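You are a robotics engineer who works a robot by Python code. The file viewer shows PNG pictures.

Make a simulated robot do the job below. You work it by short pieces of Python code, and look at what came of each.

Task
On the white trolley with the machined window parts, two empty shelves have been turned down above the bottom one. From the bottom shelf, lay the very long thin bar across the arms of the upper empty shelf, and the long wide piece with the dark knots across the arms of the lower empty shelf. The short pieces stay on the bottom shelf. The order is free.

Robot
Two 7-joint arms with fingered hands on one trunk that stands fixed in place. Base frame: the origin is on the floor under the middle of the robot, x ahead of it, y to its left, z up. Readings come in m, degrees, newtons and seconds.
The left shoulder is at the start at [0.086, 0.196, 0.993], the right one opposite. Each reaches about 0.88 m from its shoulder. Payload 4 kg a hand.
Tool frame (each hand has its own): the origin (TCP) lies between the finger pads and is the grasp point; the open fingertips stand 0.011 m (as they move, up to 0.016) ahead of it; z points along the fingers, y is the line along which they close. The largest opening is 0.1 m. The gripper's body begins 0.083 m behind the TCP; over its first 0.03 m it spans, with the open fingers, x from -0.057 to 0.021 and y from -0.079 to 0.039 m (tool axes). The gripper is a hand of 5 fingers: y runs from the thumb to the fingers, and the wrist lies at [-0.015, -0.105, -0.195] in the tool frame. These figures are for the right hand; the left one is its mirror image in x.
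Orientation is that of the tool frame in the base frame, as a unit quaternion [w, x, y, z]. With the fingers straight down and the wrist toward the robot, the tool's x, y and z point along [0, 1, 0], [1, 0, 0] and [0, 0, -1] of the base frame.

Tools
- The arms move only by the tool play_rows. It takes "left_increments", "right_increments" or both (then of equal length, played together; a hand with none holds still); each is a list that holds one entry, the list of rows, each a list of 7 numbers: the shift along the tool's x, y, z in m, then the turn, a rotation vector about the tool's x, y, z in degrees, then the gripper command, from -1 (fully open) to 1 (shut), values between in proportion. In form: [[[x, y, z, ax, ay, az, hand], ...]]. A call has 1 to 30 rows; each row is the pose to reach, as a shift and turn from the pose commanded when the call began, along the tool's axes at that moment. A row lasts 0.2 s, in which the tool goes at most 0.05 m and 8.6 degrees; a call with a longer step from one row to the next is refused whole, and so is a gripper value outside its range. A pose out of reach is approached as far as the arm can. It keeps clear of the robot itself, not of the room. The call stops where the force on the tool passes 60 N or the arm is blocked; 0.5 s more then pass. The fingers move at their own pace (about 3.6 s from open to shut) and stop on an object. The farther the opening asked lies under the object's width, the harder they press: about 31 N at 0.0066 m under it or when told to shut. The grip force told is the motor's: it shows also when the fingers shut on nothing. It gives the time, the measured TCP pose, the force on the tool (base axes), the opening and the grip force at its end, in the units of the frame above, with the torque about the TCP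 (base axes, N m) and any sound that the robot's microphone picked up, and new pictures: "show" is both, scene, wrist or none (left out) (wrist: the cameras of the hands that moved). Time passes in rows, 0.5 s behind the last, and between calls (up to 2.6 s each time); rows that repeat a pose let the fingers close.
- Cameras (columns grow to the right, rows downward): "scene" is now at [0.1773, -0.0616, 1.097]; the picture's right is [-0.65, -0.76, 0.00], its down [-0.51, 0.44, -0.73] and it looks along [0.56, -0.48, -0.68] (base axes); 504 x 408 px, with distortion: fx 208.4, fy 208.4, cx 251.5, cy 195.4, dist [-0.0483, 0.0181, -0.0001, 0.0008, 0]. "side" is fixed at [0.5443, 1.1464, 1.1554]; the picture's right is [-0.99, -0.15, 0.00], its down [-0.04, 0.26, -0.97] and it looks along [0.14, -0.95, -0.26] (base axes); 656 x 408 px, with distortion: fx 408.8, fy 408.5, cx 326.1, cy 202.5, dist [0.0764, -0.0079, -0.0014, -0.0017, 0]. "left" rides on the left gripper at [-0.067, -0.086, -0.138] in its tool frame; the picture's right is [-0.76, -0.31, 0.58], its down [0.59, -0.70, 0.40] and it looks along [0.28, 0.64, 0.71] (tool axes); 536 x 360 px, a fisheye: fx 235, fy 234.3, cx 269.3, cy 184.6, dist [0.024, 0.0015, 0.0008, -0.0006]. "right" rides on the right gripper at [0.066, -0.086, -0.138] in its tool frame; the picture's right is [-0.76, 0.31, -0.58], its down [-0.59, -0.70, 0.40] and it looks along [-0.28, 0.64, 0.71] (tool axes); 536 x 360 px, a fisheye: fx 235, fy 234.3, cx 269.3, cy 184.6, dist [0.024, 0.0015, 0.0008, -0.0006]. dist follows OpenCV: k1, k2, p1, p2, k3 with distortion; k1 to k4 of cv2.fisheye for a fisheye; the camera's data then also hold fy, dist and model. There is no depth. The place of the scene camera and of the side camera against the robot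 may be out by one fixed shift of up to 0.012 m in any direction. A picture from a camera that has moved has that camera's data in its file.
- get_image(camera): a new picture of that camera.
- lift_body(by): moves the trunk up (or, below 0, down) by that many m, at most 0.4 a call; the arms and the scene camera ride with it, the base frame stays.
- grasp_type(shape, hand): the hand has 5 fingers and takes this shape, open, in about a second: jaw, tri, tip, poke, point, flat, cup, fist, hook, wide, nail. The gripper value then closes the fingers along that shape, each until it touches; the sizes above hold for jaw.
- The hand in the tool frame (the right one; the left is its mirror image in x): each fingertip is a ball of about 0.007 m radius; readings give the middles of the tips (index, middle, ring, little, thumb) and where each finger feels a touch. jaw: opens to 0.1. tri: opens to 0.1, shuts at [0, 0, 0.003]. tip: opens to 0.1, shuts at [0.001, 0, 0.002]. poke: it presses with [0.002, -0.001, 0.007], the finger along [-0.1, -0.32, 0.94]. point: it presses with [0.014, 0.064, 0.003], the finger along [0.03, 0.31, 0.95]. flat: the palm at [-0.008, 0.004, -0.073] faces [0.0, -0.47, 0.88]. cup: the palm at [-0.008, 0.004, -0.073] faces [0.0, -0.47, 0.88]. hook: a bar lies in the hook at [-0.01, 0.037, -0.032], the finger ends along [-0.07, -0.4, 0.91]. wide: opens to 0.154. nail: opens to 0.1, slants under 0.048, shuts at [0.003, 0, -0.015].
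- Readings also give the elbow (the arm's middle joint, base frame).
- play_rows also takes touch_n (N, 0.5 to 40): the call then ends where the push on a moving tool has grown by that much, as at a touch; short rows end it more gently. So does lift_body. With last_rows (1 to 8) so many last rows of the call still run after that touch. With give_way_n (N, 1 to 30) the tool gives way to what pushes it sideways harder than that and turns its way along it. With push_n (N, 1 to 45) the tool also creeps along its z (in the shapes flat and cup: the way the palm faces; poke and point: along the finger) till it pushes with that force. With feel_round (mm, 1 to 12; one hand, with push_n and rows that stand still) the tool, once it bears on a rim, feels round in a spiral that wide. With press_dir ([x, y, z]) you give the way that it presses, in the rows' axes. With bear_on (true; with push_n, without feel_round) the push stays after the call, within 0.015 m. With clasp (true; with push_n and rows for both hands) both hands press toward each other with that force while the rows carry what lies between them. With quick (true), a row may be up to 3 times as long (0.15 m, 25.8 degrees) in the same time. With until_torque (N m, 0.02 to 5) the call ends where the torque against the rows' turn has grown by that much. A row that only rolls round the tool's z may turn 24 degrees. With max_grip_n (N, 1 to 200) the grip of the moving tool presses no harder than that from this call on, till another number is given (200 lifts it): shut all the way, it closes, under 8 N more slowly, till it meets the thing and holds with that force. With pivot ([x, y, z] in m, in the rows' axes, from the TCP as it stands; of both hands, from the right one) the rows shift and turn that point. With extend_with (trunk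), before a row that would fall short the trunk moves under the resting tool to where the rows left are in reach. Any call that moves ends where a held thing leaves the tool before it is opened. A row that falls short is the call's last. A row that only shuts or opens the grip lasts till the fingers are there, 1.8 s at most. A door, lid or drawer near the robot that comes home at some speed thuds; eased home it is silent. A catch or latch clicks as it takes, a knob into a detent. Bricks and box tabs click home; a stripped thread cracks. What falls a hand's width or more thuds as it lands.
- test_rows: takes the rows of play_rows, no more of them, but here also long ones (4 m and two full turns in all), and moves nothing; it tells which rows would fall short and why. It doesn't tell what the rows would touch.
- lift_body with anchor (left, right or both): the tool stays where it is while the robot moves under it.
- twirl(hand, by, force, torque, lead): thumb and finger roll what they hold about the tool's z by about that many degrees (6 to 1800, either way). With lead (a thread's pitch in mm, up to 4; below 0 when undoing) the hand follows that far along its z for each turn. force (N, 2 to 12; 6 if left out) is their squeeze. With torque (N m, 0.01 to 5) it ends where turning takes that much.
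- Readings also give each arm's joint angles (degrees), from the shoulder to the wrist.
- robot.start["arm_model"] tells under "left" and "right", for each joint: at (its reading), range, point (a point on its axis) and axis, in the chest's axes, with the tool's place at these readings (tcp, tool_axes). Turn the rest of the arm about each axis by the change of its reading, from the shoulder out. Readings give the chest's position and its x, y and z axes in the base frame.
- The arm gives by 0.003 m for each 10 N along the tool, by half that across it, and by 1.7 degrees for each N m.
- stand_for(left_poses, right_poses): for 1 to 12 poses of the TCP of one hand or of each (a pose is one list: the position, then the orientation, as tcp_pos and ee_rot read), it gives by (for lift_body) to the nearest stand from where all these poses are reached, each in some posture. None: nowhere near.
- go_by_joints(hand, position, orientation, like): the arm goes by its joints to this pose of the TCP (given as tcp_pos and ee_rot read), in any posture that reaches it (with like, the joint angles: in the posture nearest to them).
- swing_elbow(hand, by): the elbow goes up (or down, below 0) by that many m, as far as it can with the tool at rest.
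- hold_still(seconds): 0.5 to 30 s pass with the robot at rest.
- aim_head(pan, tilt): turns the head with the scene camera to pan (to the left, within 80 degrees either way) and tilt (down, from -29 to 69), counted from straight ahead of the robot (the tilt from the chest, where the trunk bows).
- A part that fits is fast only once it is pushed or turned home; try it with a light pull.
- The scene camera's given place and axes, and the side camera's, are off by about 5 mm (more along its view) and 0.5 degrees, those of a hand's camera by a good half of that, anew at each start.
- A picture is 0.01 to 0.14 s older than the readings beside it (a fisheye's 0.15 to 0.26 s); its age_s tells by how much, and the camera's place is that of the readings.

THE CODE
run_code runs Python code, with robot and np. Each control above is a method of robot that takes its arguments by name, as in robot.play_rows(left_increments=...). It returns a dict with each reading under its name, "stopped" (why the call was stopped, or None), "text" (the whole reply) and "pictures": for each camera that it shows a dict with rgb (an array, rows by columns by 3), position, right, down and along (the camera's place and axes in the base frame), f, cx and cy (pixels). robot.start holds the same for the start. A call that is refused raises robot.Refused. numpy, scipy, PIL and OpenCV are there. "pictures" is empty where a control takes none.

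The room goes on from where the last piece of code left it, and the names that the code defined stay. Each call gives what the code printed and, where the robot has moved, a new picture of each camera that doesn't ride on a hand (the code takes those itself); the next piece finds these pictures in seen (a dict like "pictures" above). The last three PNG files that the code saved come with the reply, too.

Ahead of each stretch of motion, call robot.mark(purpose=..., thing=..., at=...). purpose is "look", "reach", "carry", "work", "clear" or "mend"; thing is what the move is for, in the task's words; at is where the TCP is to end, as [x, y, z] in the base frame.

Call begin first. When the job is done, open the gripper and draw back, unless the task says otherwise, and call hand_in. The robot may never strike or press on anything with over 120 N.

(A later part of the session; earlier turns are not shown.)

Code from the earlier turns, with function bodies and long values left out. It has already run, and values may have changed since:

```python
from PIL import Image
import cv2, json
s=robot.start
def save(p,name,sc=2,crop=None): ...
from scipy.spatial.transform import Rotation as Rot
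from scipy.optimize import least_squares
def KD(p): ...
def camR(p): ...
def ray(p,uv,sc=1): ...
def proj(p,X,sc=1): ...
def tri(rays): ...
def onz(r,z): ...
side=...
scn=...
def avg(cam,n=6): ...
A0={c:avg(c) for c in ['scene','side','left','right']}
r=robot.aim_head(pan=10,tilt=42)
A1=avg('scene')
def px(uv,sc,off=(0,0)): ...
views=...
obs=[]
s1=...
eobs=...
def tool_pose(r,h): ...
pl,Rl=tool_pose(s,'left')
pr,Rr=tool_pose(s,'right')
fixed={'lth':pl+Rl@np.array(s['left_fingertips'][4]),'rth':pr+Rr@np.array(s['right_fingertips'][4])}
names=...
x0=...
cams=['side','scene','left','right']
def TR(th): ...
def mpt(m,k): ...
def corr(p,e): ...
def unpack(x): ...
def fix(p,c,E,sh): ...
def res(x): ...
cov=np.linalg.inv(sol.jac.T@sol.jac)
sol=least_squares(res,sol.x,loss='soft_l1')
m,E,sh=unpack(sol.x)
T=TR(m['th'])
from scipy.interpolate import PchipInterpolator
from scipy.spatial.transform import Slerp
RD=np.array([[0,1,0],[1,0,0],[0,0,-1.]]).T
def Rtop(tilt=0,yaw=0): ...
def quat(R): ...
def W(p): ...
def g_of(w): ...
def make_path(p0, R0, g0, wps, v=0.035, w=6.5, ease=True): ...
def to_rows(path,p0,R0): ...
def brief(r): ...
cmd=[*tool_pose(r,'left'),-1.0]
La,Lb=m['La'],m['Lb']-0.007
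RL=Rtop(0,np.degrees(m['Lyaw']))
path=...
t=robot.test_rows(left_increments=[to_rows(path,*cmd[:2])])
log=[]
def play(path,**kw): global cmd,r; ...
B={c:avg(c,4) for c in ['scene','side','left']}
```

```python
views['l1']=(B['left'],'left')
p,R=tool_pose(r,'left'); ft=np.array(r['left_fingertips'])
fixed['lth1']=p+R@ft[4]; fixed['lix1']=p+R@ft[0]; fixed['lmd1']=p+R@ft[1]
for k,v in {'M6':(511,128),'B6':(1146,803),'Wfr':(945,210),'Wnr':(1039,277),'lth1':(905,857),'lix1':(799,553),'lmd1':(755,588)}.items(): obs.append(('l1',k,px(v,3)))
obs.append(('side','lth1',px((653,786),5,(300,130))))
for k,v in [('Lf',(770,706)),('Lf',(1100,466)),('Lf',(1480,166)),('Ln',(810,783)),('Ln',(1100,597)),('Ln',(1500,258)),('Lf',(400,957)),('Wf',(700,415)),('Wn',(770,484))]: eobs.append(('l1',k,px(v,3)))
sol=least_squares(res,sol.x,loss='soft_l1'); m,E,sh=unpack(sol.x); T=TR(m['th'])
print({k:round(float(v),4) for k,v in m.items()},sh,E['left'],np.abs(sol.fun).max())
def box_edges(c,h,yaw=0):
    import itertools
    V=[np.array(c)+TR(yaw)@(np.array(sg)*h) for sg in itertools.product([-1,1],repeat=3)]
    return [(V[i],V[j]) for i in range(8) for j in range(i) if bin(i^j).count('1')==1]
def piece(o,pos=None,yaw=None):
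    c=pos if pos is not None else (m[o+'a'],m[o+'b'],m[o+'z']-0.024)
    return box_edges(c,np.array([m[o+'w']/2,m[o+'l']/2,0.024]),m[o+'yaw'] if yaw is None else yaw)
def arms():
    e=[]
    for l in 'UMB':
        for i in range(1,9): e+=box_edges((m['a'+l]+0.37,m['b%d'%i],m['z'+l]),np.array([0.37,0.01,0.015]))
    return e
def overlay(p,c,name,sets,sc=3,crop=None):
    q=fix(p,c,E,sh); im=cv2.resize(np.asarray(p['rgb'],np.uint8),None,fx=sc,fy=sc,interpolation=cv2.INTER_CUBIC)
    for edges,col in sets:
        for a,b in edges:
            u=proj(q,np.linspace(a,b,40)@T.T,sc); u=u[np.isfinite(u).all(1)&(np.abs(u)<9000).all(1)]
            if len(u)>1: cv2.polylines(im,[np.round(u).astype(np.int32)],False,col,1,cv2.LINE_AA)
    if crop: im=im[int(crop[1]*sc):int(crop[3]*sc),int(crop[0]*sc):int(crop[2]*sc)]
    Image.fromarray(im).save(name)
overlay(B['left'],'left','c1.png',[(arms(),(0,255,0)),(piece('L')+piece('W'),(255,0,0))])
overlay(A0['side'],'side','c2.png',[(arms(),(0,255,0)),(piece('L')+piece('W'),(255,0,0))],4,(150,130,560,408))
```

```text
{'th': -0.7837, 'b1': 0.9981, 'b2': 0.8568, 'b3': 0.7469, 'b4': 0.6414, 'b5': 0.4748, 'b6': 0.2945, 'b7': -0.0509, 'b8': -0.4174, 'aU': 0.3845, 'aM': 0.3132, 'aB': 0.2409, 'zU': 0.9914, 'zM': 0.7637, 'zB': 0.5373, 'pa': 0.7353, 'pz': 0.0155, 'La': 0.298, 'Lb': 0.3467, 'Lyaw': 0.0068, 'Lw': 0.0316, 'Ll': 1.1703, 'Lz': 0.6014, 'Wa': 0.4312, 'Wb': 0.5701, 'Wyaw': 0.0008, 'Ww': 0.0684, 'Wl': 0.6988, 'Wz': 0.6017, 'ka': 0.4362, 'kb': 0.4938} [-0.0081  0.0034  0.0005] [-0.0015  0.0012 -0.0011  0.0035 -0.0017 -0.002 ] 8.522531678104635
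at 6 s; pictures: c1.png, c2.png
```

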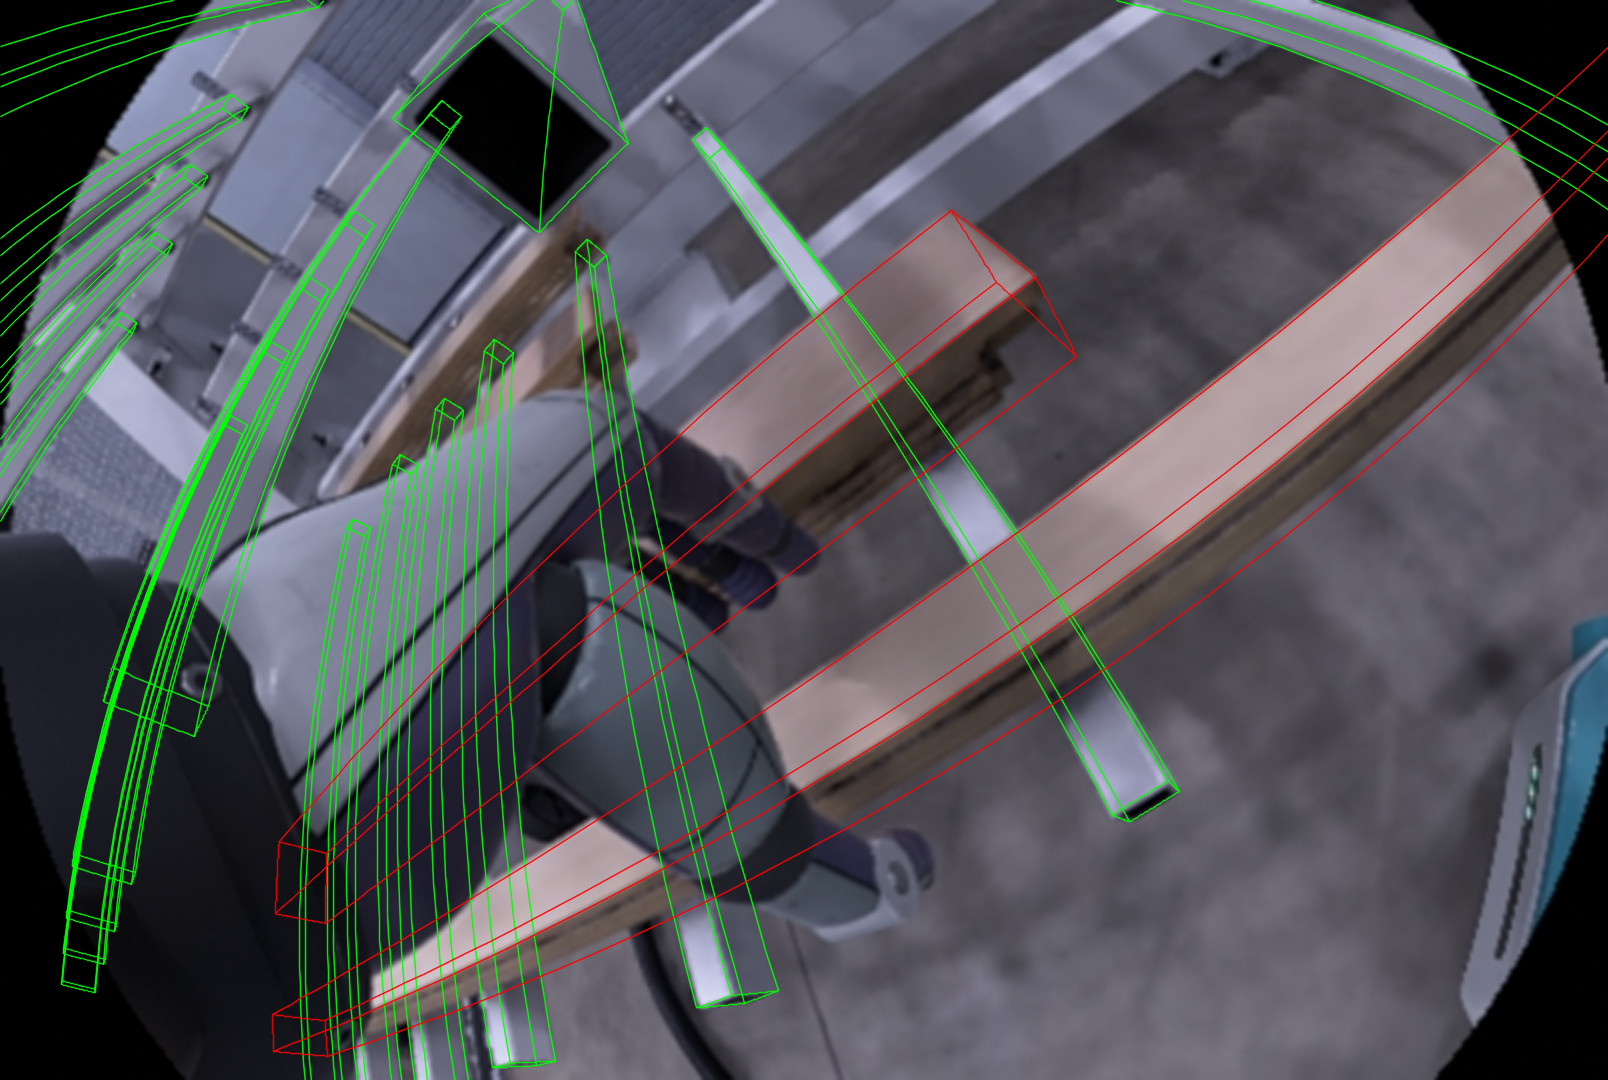

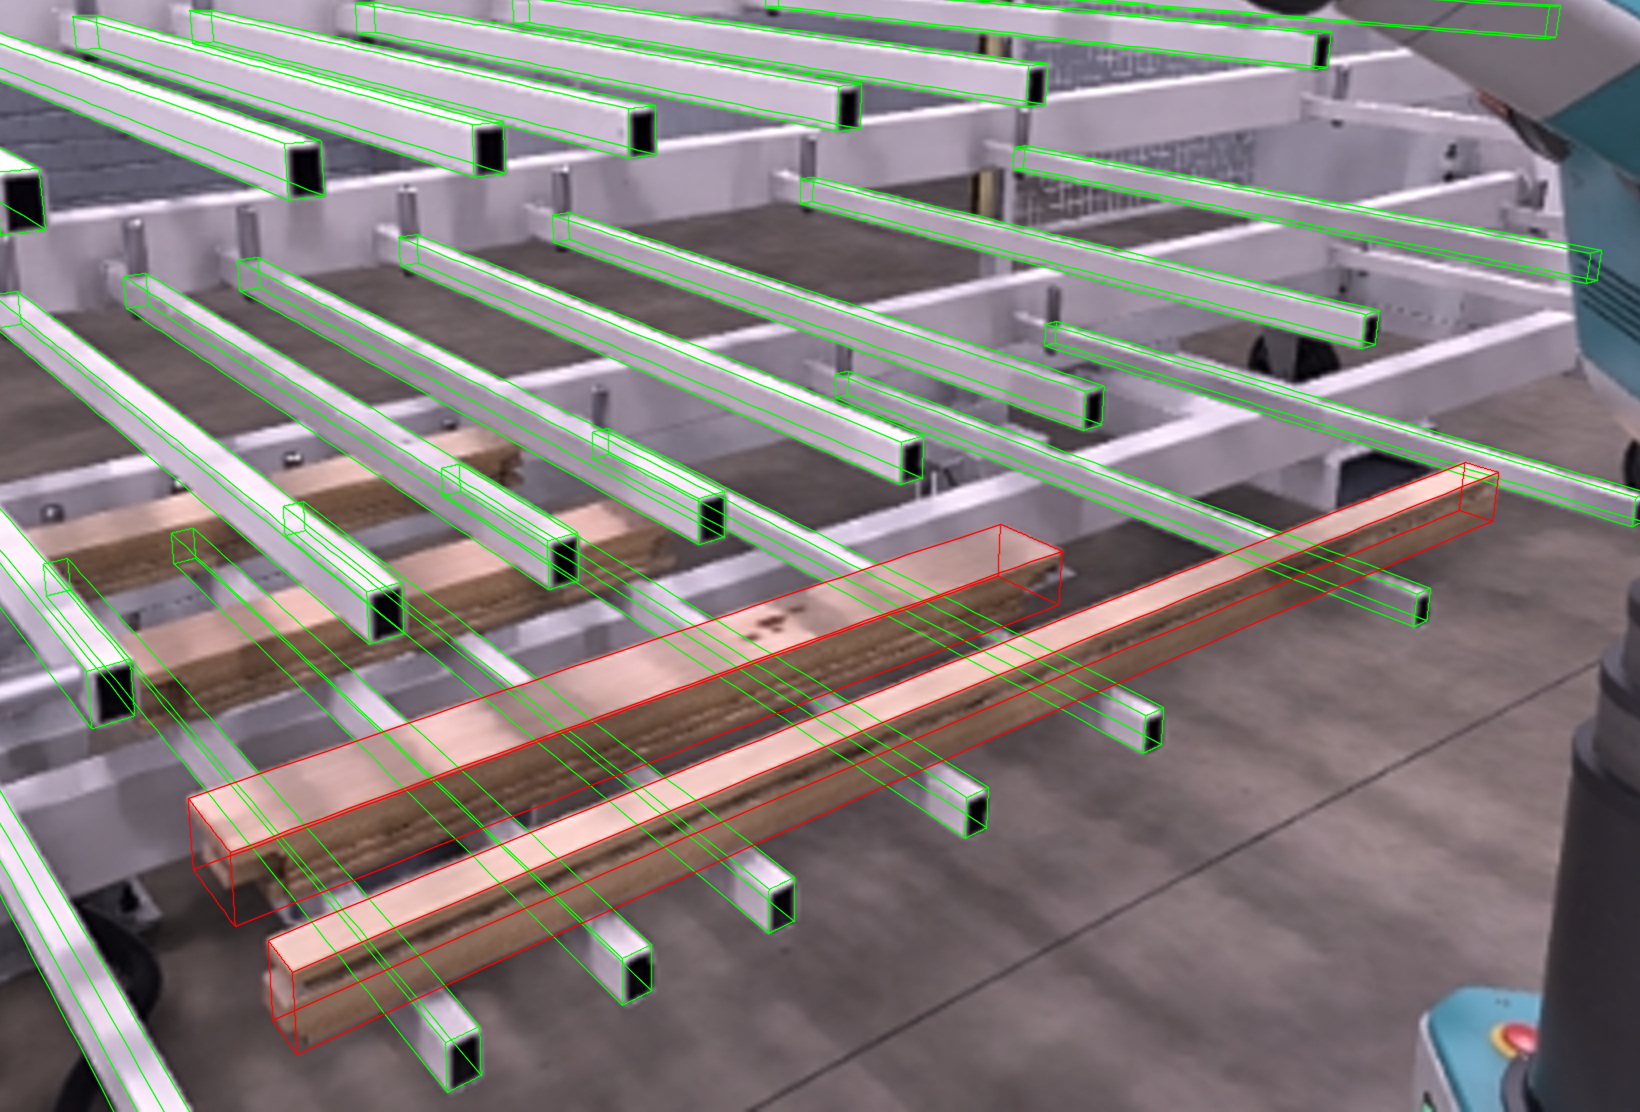

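```python
La,Lb=m['La'],m['Lb']-0.006
RL=Rtop(0,np.degrees(m['Lyaw']))
robot.mark(purpose="reach",thing="the very long thin bar",at=W((La,Lb,0.574)).tolist())
path=make_path(*cmd,[((La-0.002,Lb,0.612),RL,g_of(.068)),((La,Lb,0.574),RL,g_of(.055))],v=0.02)
path+=[(path[-1][0],RL,1.0)]*3
play(path); print(r['text'])
B={c:avg(c,2) for c in ['left']}
save(B['left'],'c3.png',2)
```

```text
t 10.3 stopped None
 tcp(trolley) [0.2993 0.3393 0.5761] rot vs top [-0.0619  0.1498  0.1855]
 F [ 1.9083 -0.4982  1.8   ] M [-0.007   0.0354 -0.25  ] open 0.019 grip 31.1
 q [62.0, 44.1, -84.9, 120.1, 30.0, -54.0, 40.5] elbow [-0.0887  0.4963  0.8177] R elbow [ 0.5049 -0.1313  1.1484] chest [0.0676, -0.0, 0.9978]
  left_mean force [1.39, -1.59, 0.65]
  left_touch [[-0.0038, 0.0136, 0.0037], [0.0105, 0.0126, 0.004], [0.0268, 0.0127, 0.0001], [0.0451, 0.0139, -0.0173], [0.0013, -0.0182, 0.0035]]
  right_mean force [0.16, 0.18, -0.18]
  left joints allow a turn about the tool's z of [210.0, -80.0]
t: 10.3
left_tcp_pos: [0.4515, 0.029, 0.5761]
left_ee_rot: [-0.001, 0.923, 0.385, -0.001]
left_force: [1.0, -1.7, 1.8]
left_mean force: [1.39, -1.59, 0.65]
left_torque: [0.02, 0.03, -0.25]
left_opening: 0.019
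left_grip_force: 31.1
left_shape: jaw
left_fingertips: [[-0.0037, 0.0166, 0.0036], [0.011, 0.0183, 0.0033], [0.027, 0.0176, 0.0009], [0.0433, 0.0178, -0.0111], [0.0013, -0.0214, 0.0025]]
left_touch: [[-0.0038, 0.0136, 0.0037], [0.0105, 0.0126, 0.004], [0.0268, 0.0127, 0.0001], [0.0451, 0.0139, -0.0173], [0.0013, -0.0182, 0.0035]]
left_joint angles: [62.0, 44.1, -84.9, 120.1, 30.0, -54.0, 40.5]
left_elbow: [0.2875, 0.4142, 0.8177]
right_tcp_pos: [0.4936, -0.2991, 1.2127]
right_ee_rot: [-0.001, 0.707, 0.707, -0.001]
right_force: [-0.3, 0.5, 0.3]
right_mean force: [0.16, 0.18, -0.18]
right_torque: [0.0, 0.01, -0.01]
right_opening: 0.0998
right_grip_force: 0.0
right_shape: jaw
right_fingertips: [[0.0064, 0.0546, 0.0001], [-0.0112, 0.0578, 0.0041], [-0.0279, 0.0573, 0.0004], [-0.0435, 0.0526, -0.0218], [-0.0003, -0.0583, 0.0026]]
right_joint angles: [140.8, 51.6, -65.6, 85.3, 88.5, -115.2, 33.5]
right_elbow: [0.2649, -0.4494, 1.1484]
left joints allow a turn about the tool's z of: [210.0, -80.0]
trunk travel left (down, up): [-0.194, 0.553]
chest position: [0.0676, -0.0, 0.9978]
chest axes: [[0.9751, 0.0002, -0.2218], [-0.0001, 1.0, 0.0002], [0.2218, -0.0001, 0.9751]]
head pan, tilt: [9.9, 42.0]
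at 10 s; pictures: scene, side, c3.png
```

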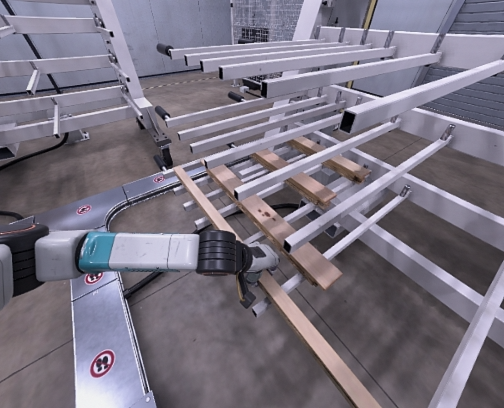

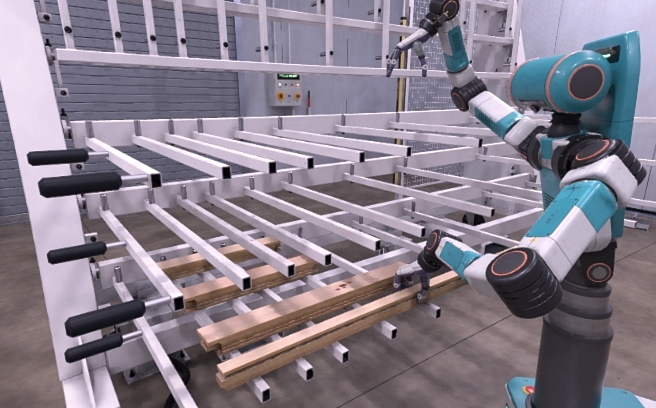

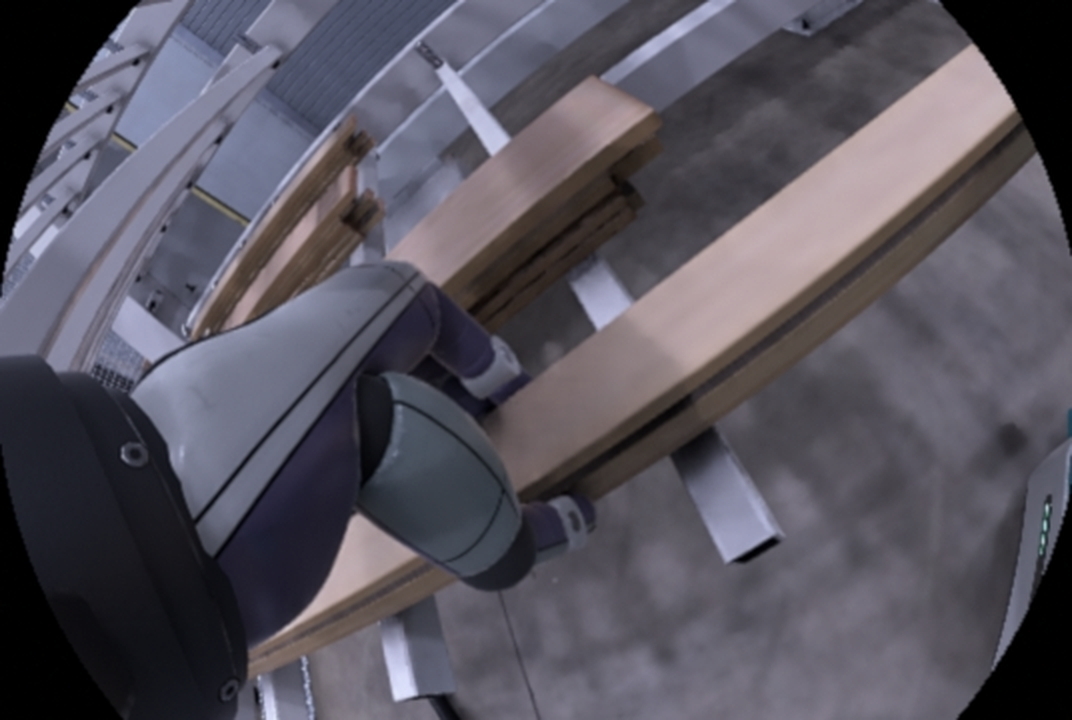

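```python
zL_pick=0.574; dz_shelf=(m['zU']-m['zB'])/2
robot.mark(purpose="carry",thing="the very long thin bar",at=W((0.48,Lb,zL_pick+2*dz_shelf)).tolist())
path=make_path(*cmd,[((La-0.002,Lb,0.595),RL,1.0),((La-0.014,Lb,0.615),RL,1.0)],v=0.012)
play(path)
B={c:avg(c,2) for c in ['left','side','scene']}
p,R=tool_pose(r,'left'); pt=T.T@p
cur=[(piece('L',pt+np.array([-0.001,0.007,0.002])),(255,0,0))]
overlay(B['left'],'left','c1.png',cur,2); overlay(B['side'],'side','c2.png',cur,4,(150,130,560,408)); overlay(B['scene'],'scene','c3.png',cur,3)
```

```text
t 11.8 stopped None
 tcp(trolley) [0.2855 0.3417 0.6156] rot vs top [-0.1497 -0.0619  0.8024]
 F [-0.0713 -0.3534 -8.4   ] M [-0.0779 -0.0918  0.03  ] open 0.0152 grip 30.7
 q [65.3, 47.5, -83.8, 126.7, 33.2, -57.9, 41.9] elbow [-0.0986  0.5063  0.84  ] R elbow [ 0.5049 -0.1313  1.1484] chest [0.0681, 0.0001, 0.9976]
  left_touch [[-0.004, 0.0139, 0.0032], [0.01, 0.0112, 0.0029], [0.0272, 0.0083, -0.0001], [0.0412, 0.0071, -0.0146], [-0.0034, -0.0188, 0.0033]]
  left joints allow a turn about the tool's z of [220.0, -70.0]
at 12 s; pictures: scene, side, c1.png, c2.png, c3.png
```

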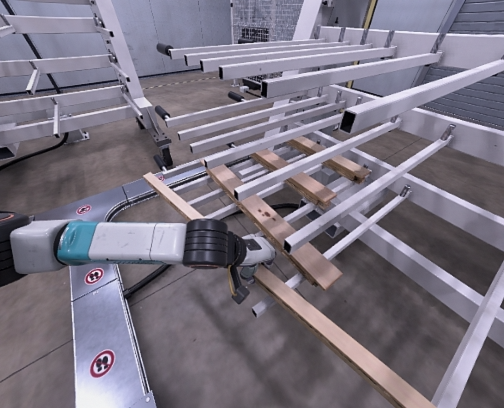

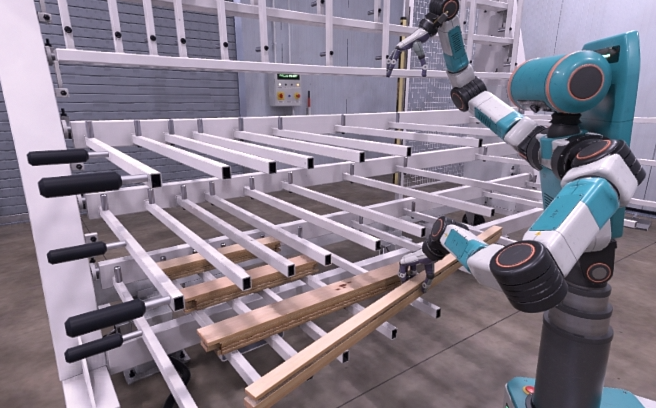

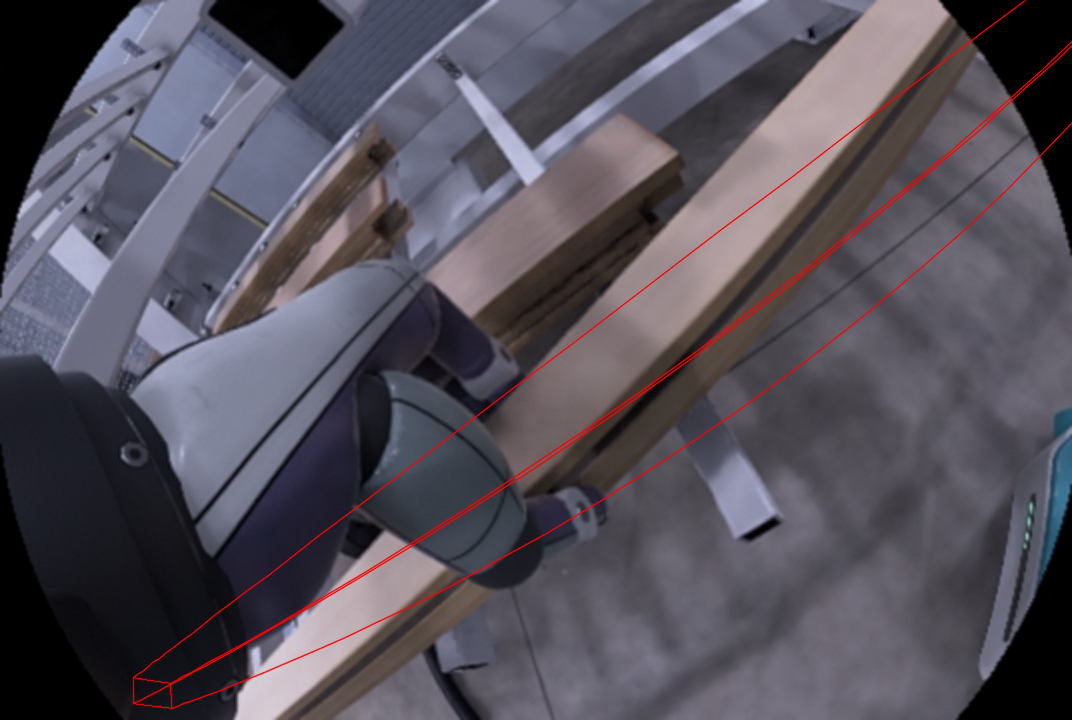

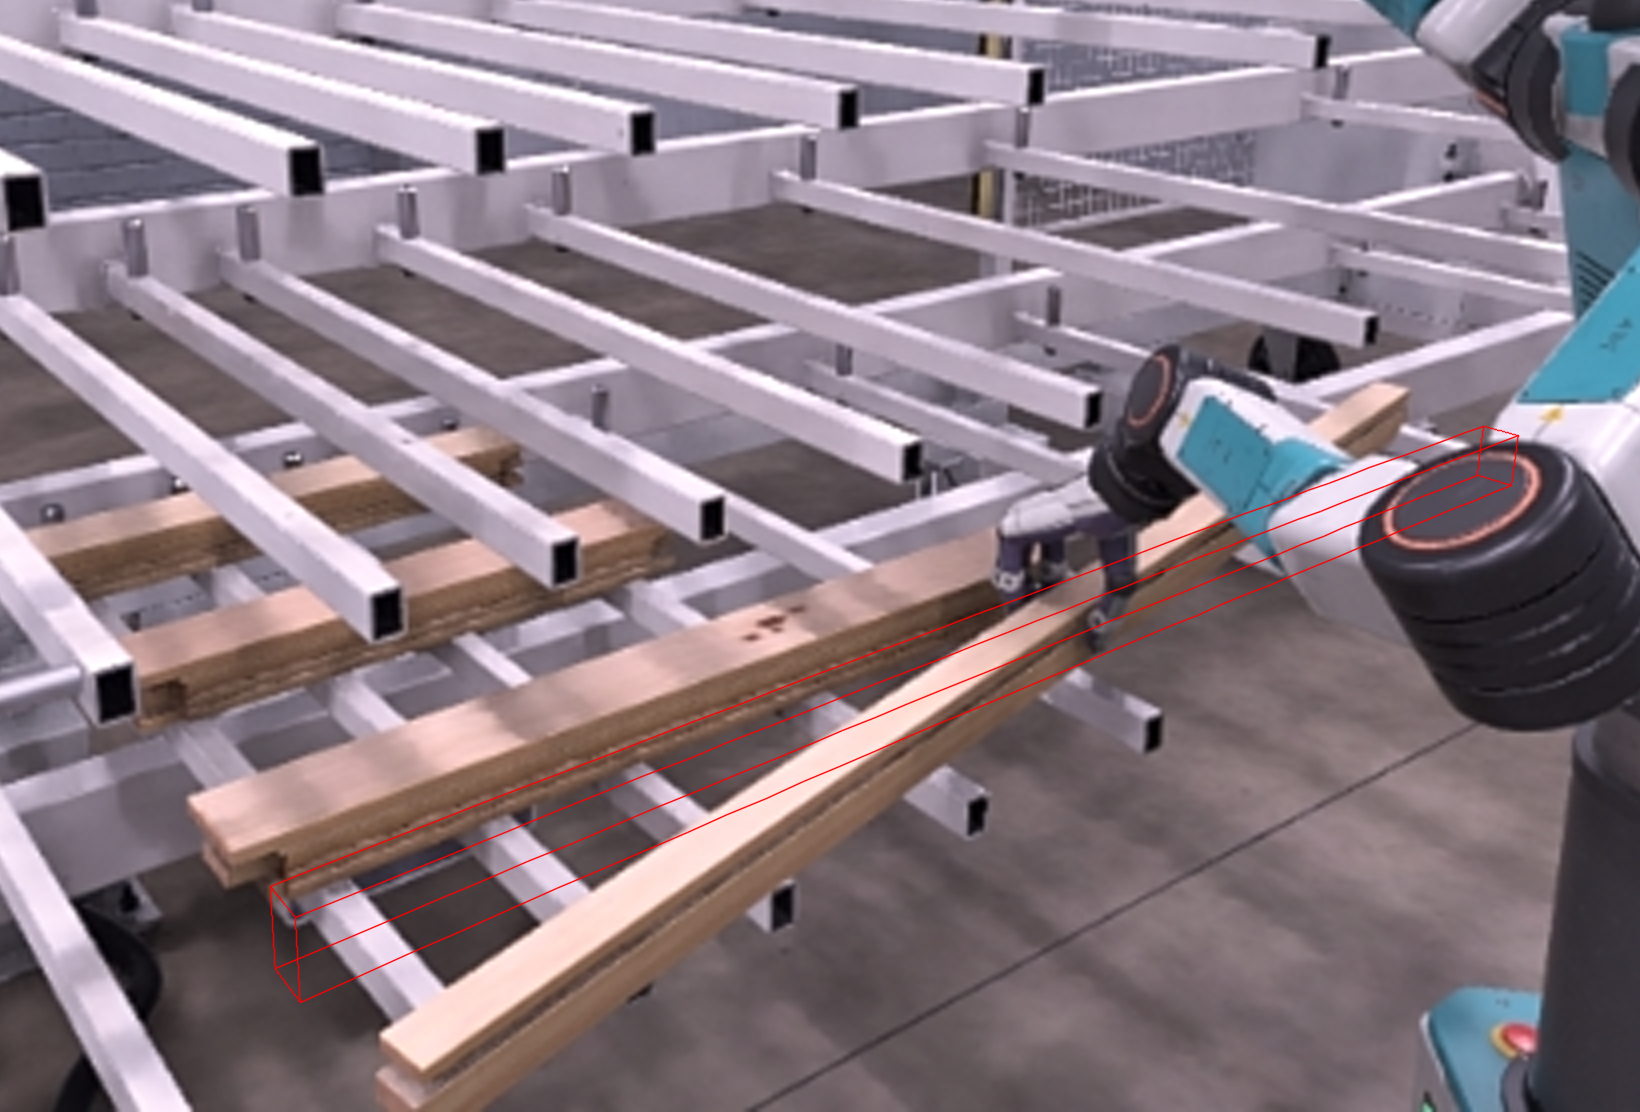

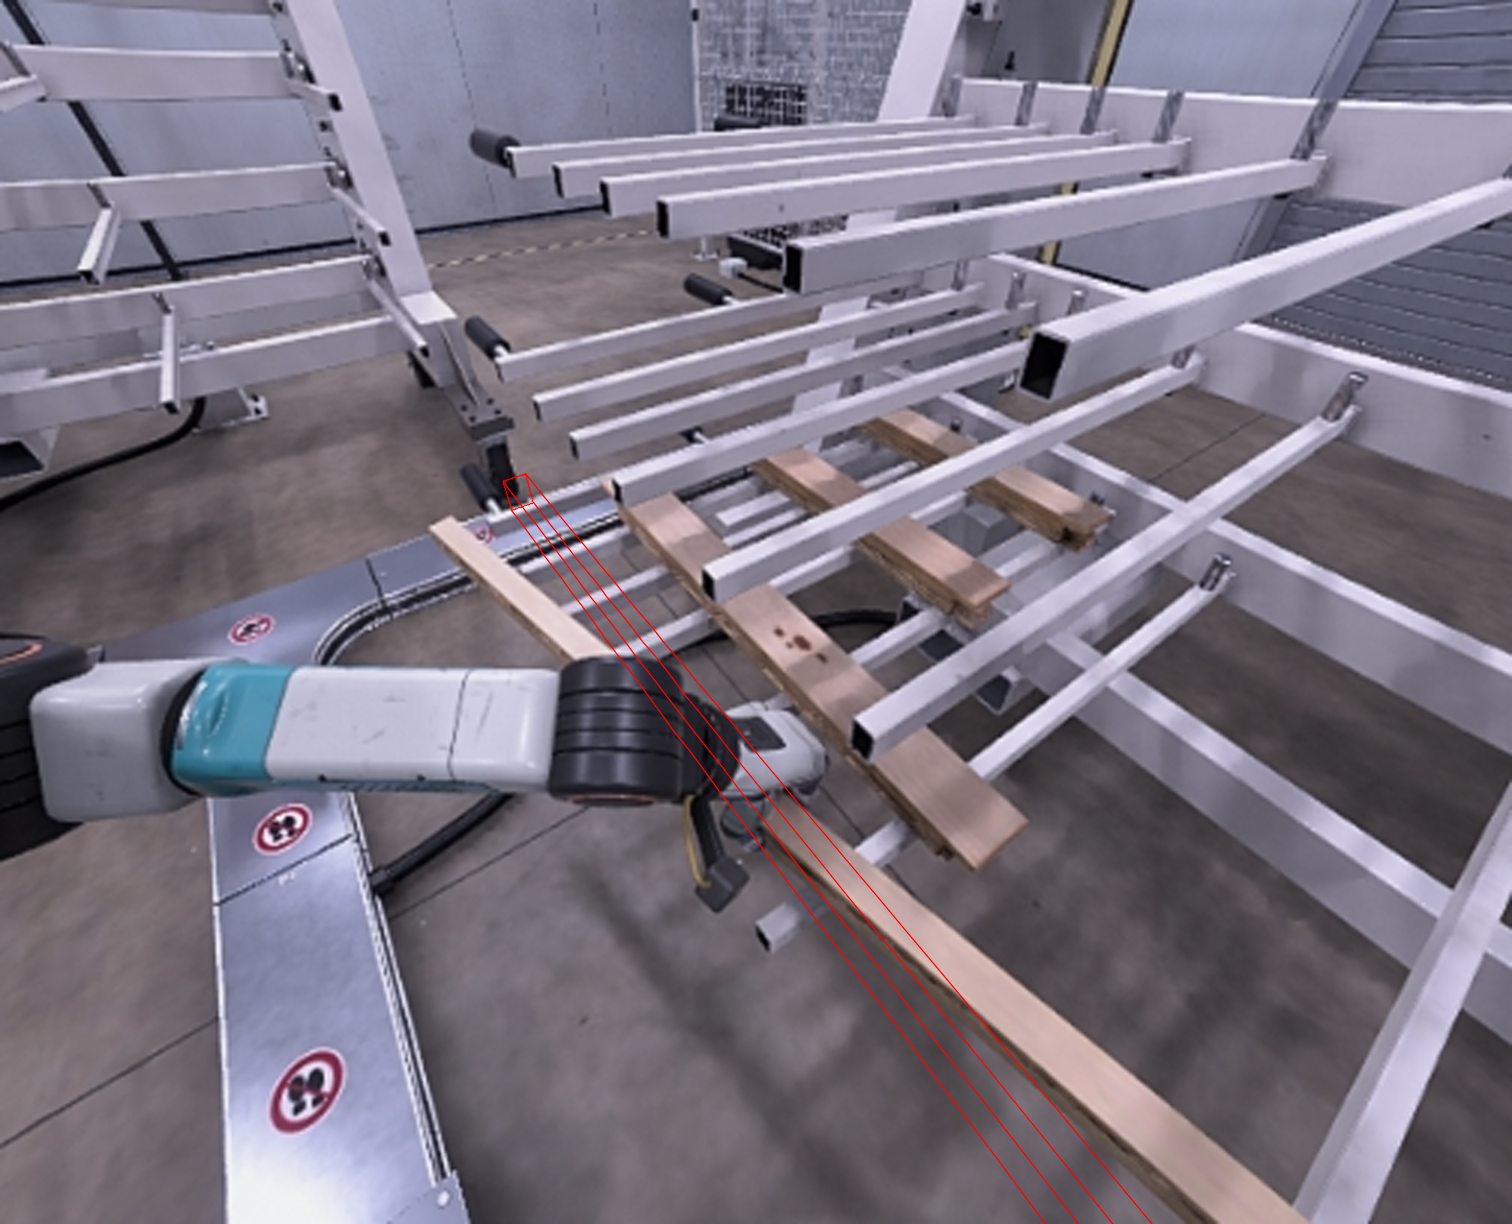

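```python
def fit_piece(o,pts,edges,c0,rv0=(0,0,0)):
    def corner(x,k):
        d=np.array([(1 if k[0]=='f' else -1)*m[o+'w']/2,(1 if k[1]=='l' else -1)*m[o+'l']/2,0.024])
        return T@(x[:3]+Rot.from_rotvec(x[3:]).apply(d))
    def f(x):
        out=[]
        for p,c,k,uv in pts: out+=list(proj(fix(p,c,E,sh),corner(x,k))[0]-uv)
        for p,c,k,uv in edges:
            q=fix(p,c,E,sh); oo,d=ray(q,uv); n=np.cross(corner(x,k+'l')-oo,corner(x,k+'r')-oo); out.append(n@d/np.linalg.norm(n)*q['f'])
        out.append(x[4]/0.1)
        return np.array(out)
    so=least_squares(f,np.r_[c0,rv0]); print('centre',so.x[:3],'rot',np.degrees(so.x[3:]),'res',so.fun.round(1)); return so.x
xL=fit_piece('L',[(B['side'],'side','fl',px((379,1037),4,(150,130))),(B['side'],'side','nl',px((421,1068),4,(150,130))),(B['side'],'side','fr',px((1373,382),4,(150,130))),(B['side'],'side','nr',px((1410,390),4,(150,130))),
 (B['scene'],'scene','nl',px((429,526),3)),(B['scene'],'scene','fl',px((449,516),3))],
 [(B['scene'],'scene','f',px((1290,1205),3)),(B['scene'],'scene','n',px((1235,1222),3)),(B['left'],'left','f',px((872,5),2)),(B['left'],'left','f',px((540,366),2)),(B['left'],'left','f',px((270,666),2)),(B['left'],'left','n',px((945,17),2)),(B['left'],'left','n',px((540,474),2)),(B['left'],'left','n',px((280,715),2))],pt)
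print(r['left_fingertips'])
print(np.abs(seen['side']['rgb'].astype(float)-B['side']['rgb']).mean())
save(seen['side'],'c1.png',4,(150,130,560,408))
```

```text
centre [0.28   0.3477 0.6158] rot [-2.1138  0.2721 11.0764] res [ 1.4  1.7  1.6  2.2 -0.4 -0.5 -1.1 -0.8 -1.1  0.7 -0.1  0.6  0.2 -1.6 -2.3  0.3  3.9 -1.8  0.9  3.1  0. ]
[[-0.0023, 0.0181, 0.0046], [0.0113, 0.0163, 0.0028], [0.0273, 0.0139, 0.0006], [0.0419, 0.0123, -0.0107], [-0.0025, -0.0222, 0.0032]]
0.7553951458632233
at 12 s; pictures: c1.png
```

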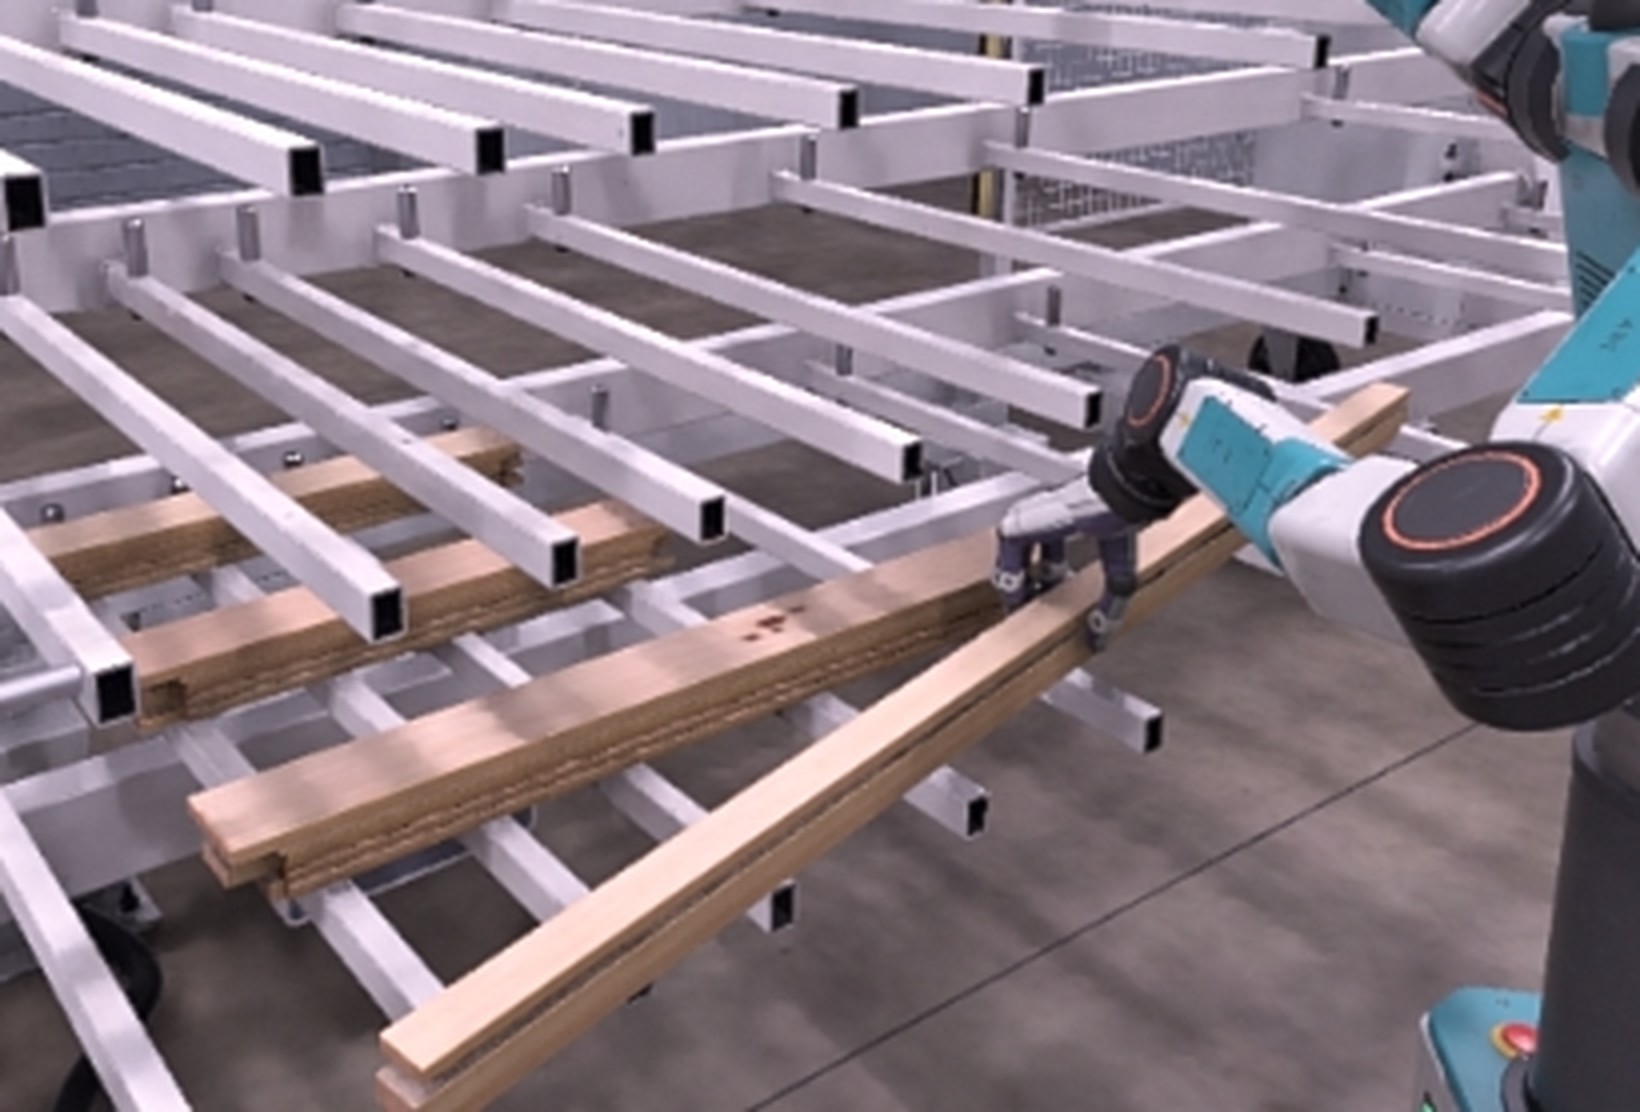

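```python
g=robot.get_image(camera='side'); print({k:v for k,v in g.items() if k not in('pictures',)})
B2={c:avg(c,2) for c in ['left','side','scene']}
def piece6(o,x):
    return [(x[:3]+Rot.from_rotvec(x[3:]).apply(a),x[:3]+Rot.from_rotvec(x[3:]).apply(b)) for a,b in box_edges((0,0,0),np.array([m[o+'w']/2,m[o+'l']/2,0.024]))]
cur=[(piece6('L',xL),(255,0,0))]
overlay(B2['left'],'left','c1.png',cur,2); overlay(B2['side'],'side','c2.png',cur,3,(150,130,560,408))
```

```text
{'stopped': None, 'text': 'taken', 'taken': ''}
at 12 s; pictures: c1.png, c2.png
```

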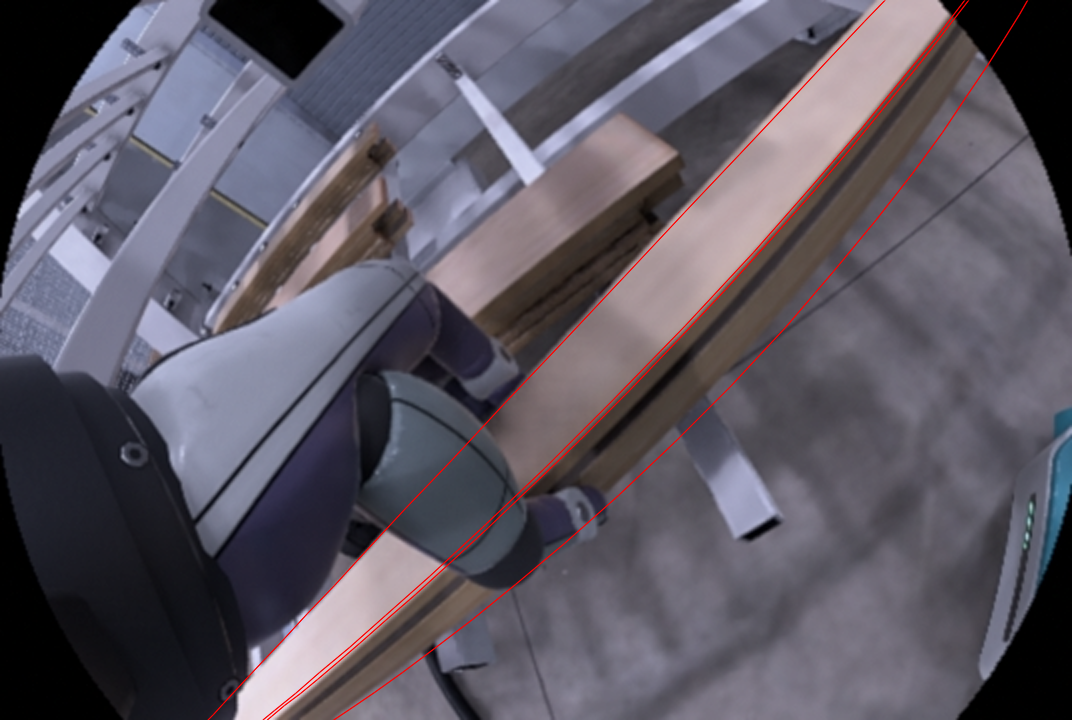

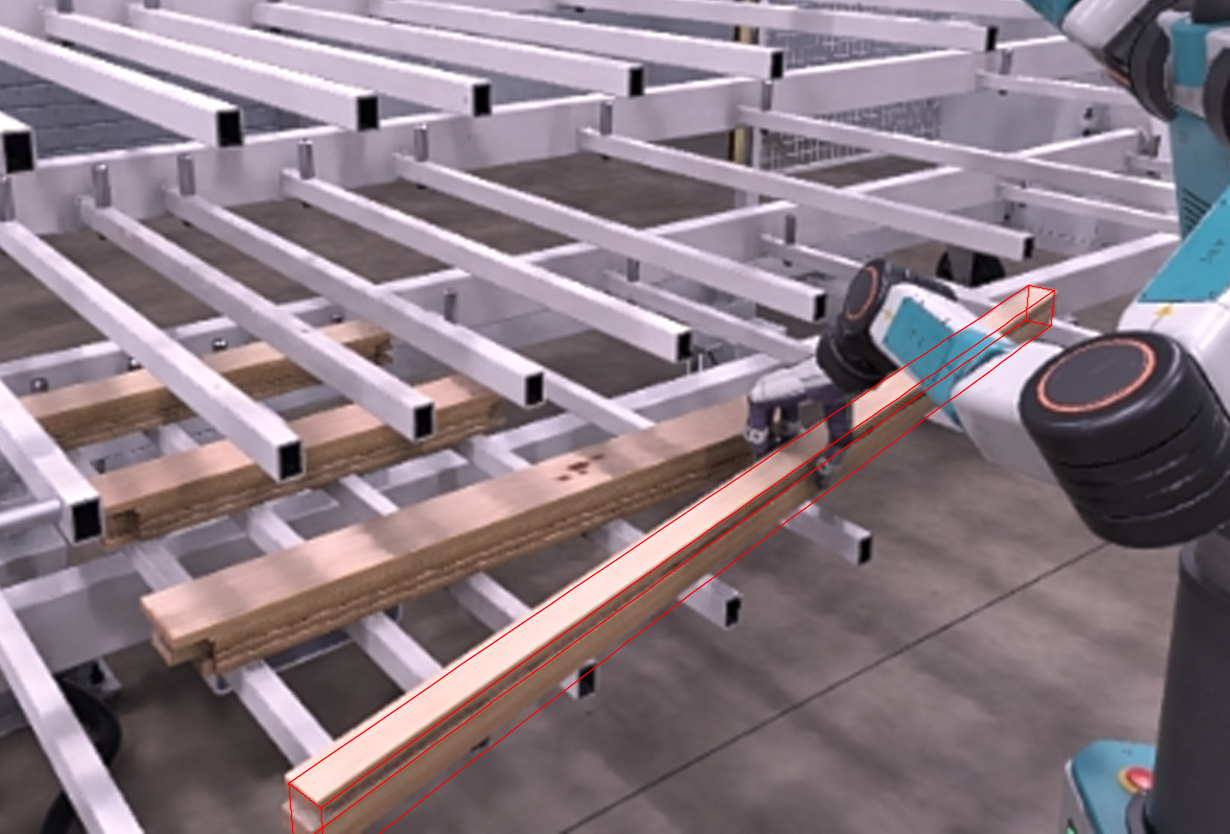

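```python
def smooth_path(p0,R0,g0,wps,n,ramp=None):
    P=[T.T@p0]+[np.array(x[0],float) for x in wps]; Rs=[R0]+[x[1] for x in wps]; G=[g0]+[x[2] for x in wps]
    t=[0]
    for i in range(1,len(P)):
        t.append(t[-1]+max(np.linalg.norm(P[i]-P[i-1])/0.035,np.degrees(Rot.from_matrix(Rs[i-1].T@Rs[i]).magnitude())/6.5,0.05))
    f=PchipInterpolator(t,np.array(P)); sl=Slerp(t,Rot.from_matrix(np.array(Rs)))
    ramp=ramp or n/2; k=np.arange(n)+.5; sp=np.sin(np.pi/2*np.minimum(1,np.minimum(k,n-k)/ramp))
    ts=np.minimum(np.cumsum(sp)/sp.sum()*t[-1],t[-1])
    return [(W(f(u)),sl(u).as_matrix(),float(np.interp(u,t,G))) for u in ts]
def turnT(R,rv): return T@Rot.from_rotvec(np.radians(rv)).as_matrix()@T.T@R
RL2=turnT(turnT(RL,[0,0,-10.5]),[2.0,0,0])
play(smooth_path(*cmd,[((0.255,Lb+0.005,0.645),RL2,1.0)],10))
print(r['left_fingertips'])
def show(o,x,crop=(150,100,560,408)):
    global B
    B={c:avg(c,2) for c in ['left','side','scene']}
    cur=[(piece6(o,x),(255,0,0))]
    overlay(B['left'],'left','c1.png',cur,2); overlay(B['side'],'side','c2.png',cur,4,crop); overlay(B['scene'],'scene','c3.png',cur,3)
pt=T.T@tool_pose(r,'left')[0]
show('L',np.r_[pt+[-0.004,0.007,0],0,0,0])
```

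```text
t 14.1 stopped None
 tcp(trolley) [0.2569 0.3461 0.6447] rot vs top [ 1.7919  0.1258 -9.9313]
 F [-0.2831 -0.1409 -7.8   ] M [-0.0849 -0.014  -0.03  ] open 0.0153 grip 30.6
 q [70.4, 54.2, -84.9, 131.5, 43.6, -53.8, 28.4] elbow [-0.1249  0.5185  0.8743] R elbow [ 0.5049 -0.1313  1.1484] chest [0.0681, 0.0001, 0.9976]
  left_touch [[-0.0041, 0.0136, 0.0043], [0.0108, 0.0119, 0.0048], [0.0278, 0.0098, 0.0012], [0.0436, 0.0085, -0.0154], [-0.0002, -0.0178, 0.0027]]
  left joints allow a turn about the tool's z of [220.0, -70.0]
[[-0.0023, 0.0181, 0.0046], [0.0121, 0.0168, 0.0036], [0.0281, 0.0144, 0.0002], [0.0433, 0.0138, -0.0114], [0.0006, -0.0218, 0.0038]]
at 14 s; pictures: scene, side, c1.png, c2.png, c3.png
```

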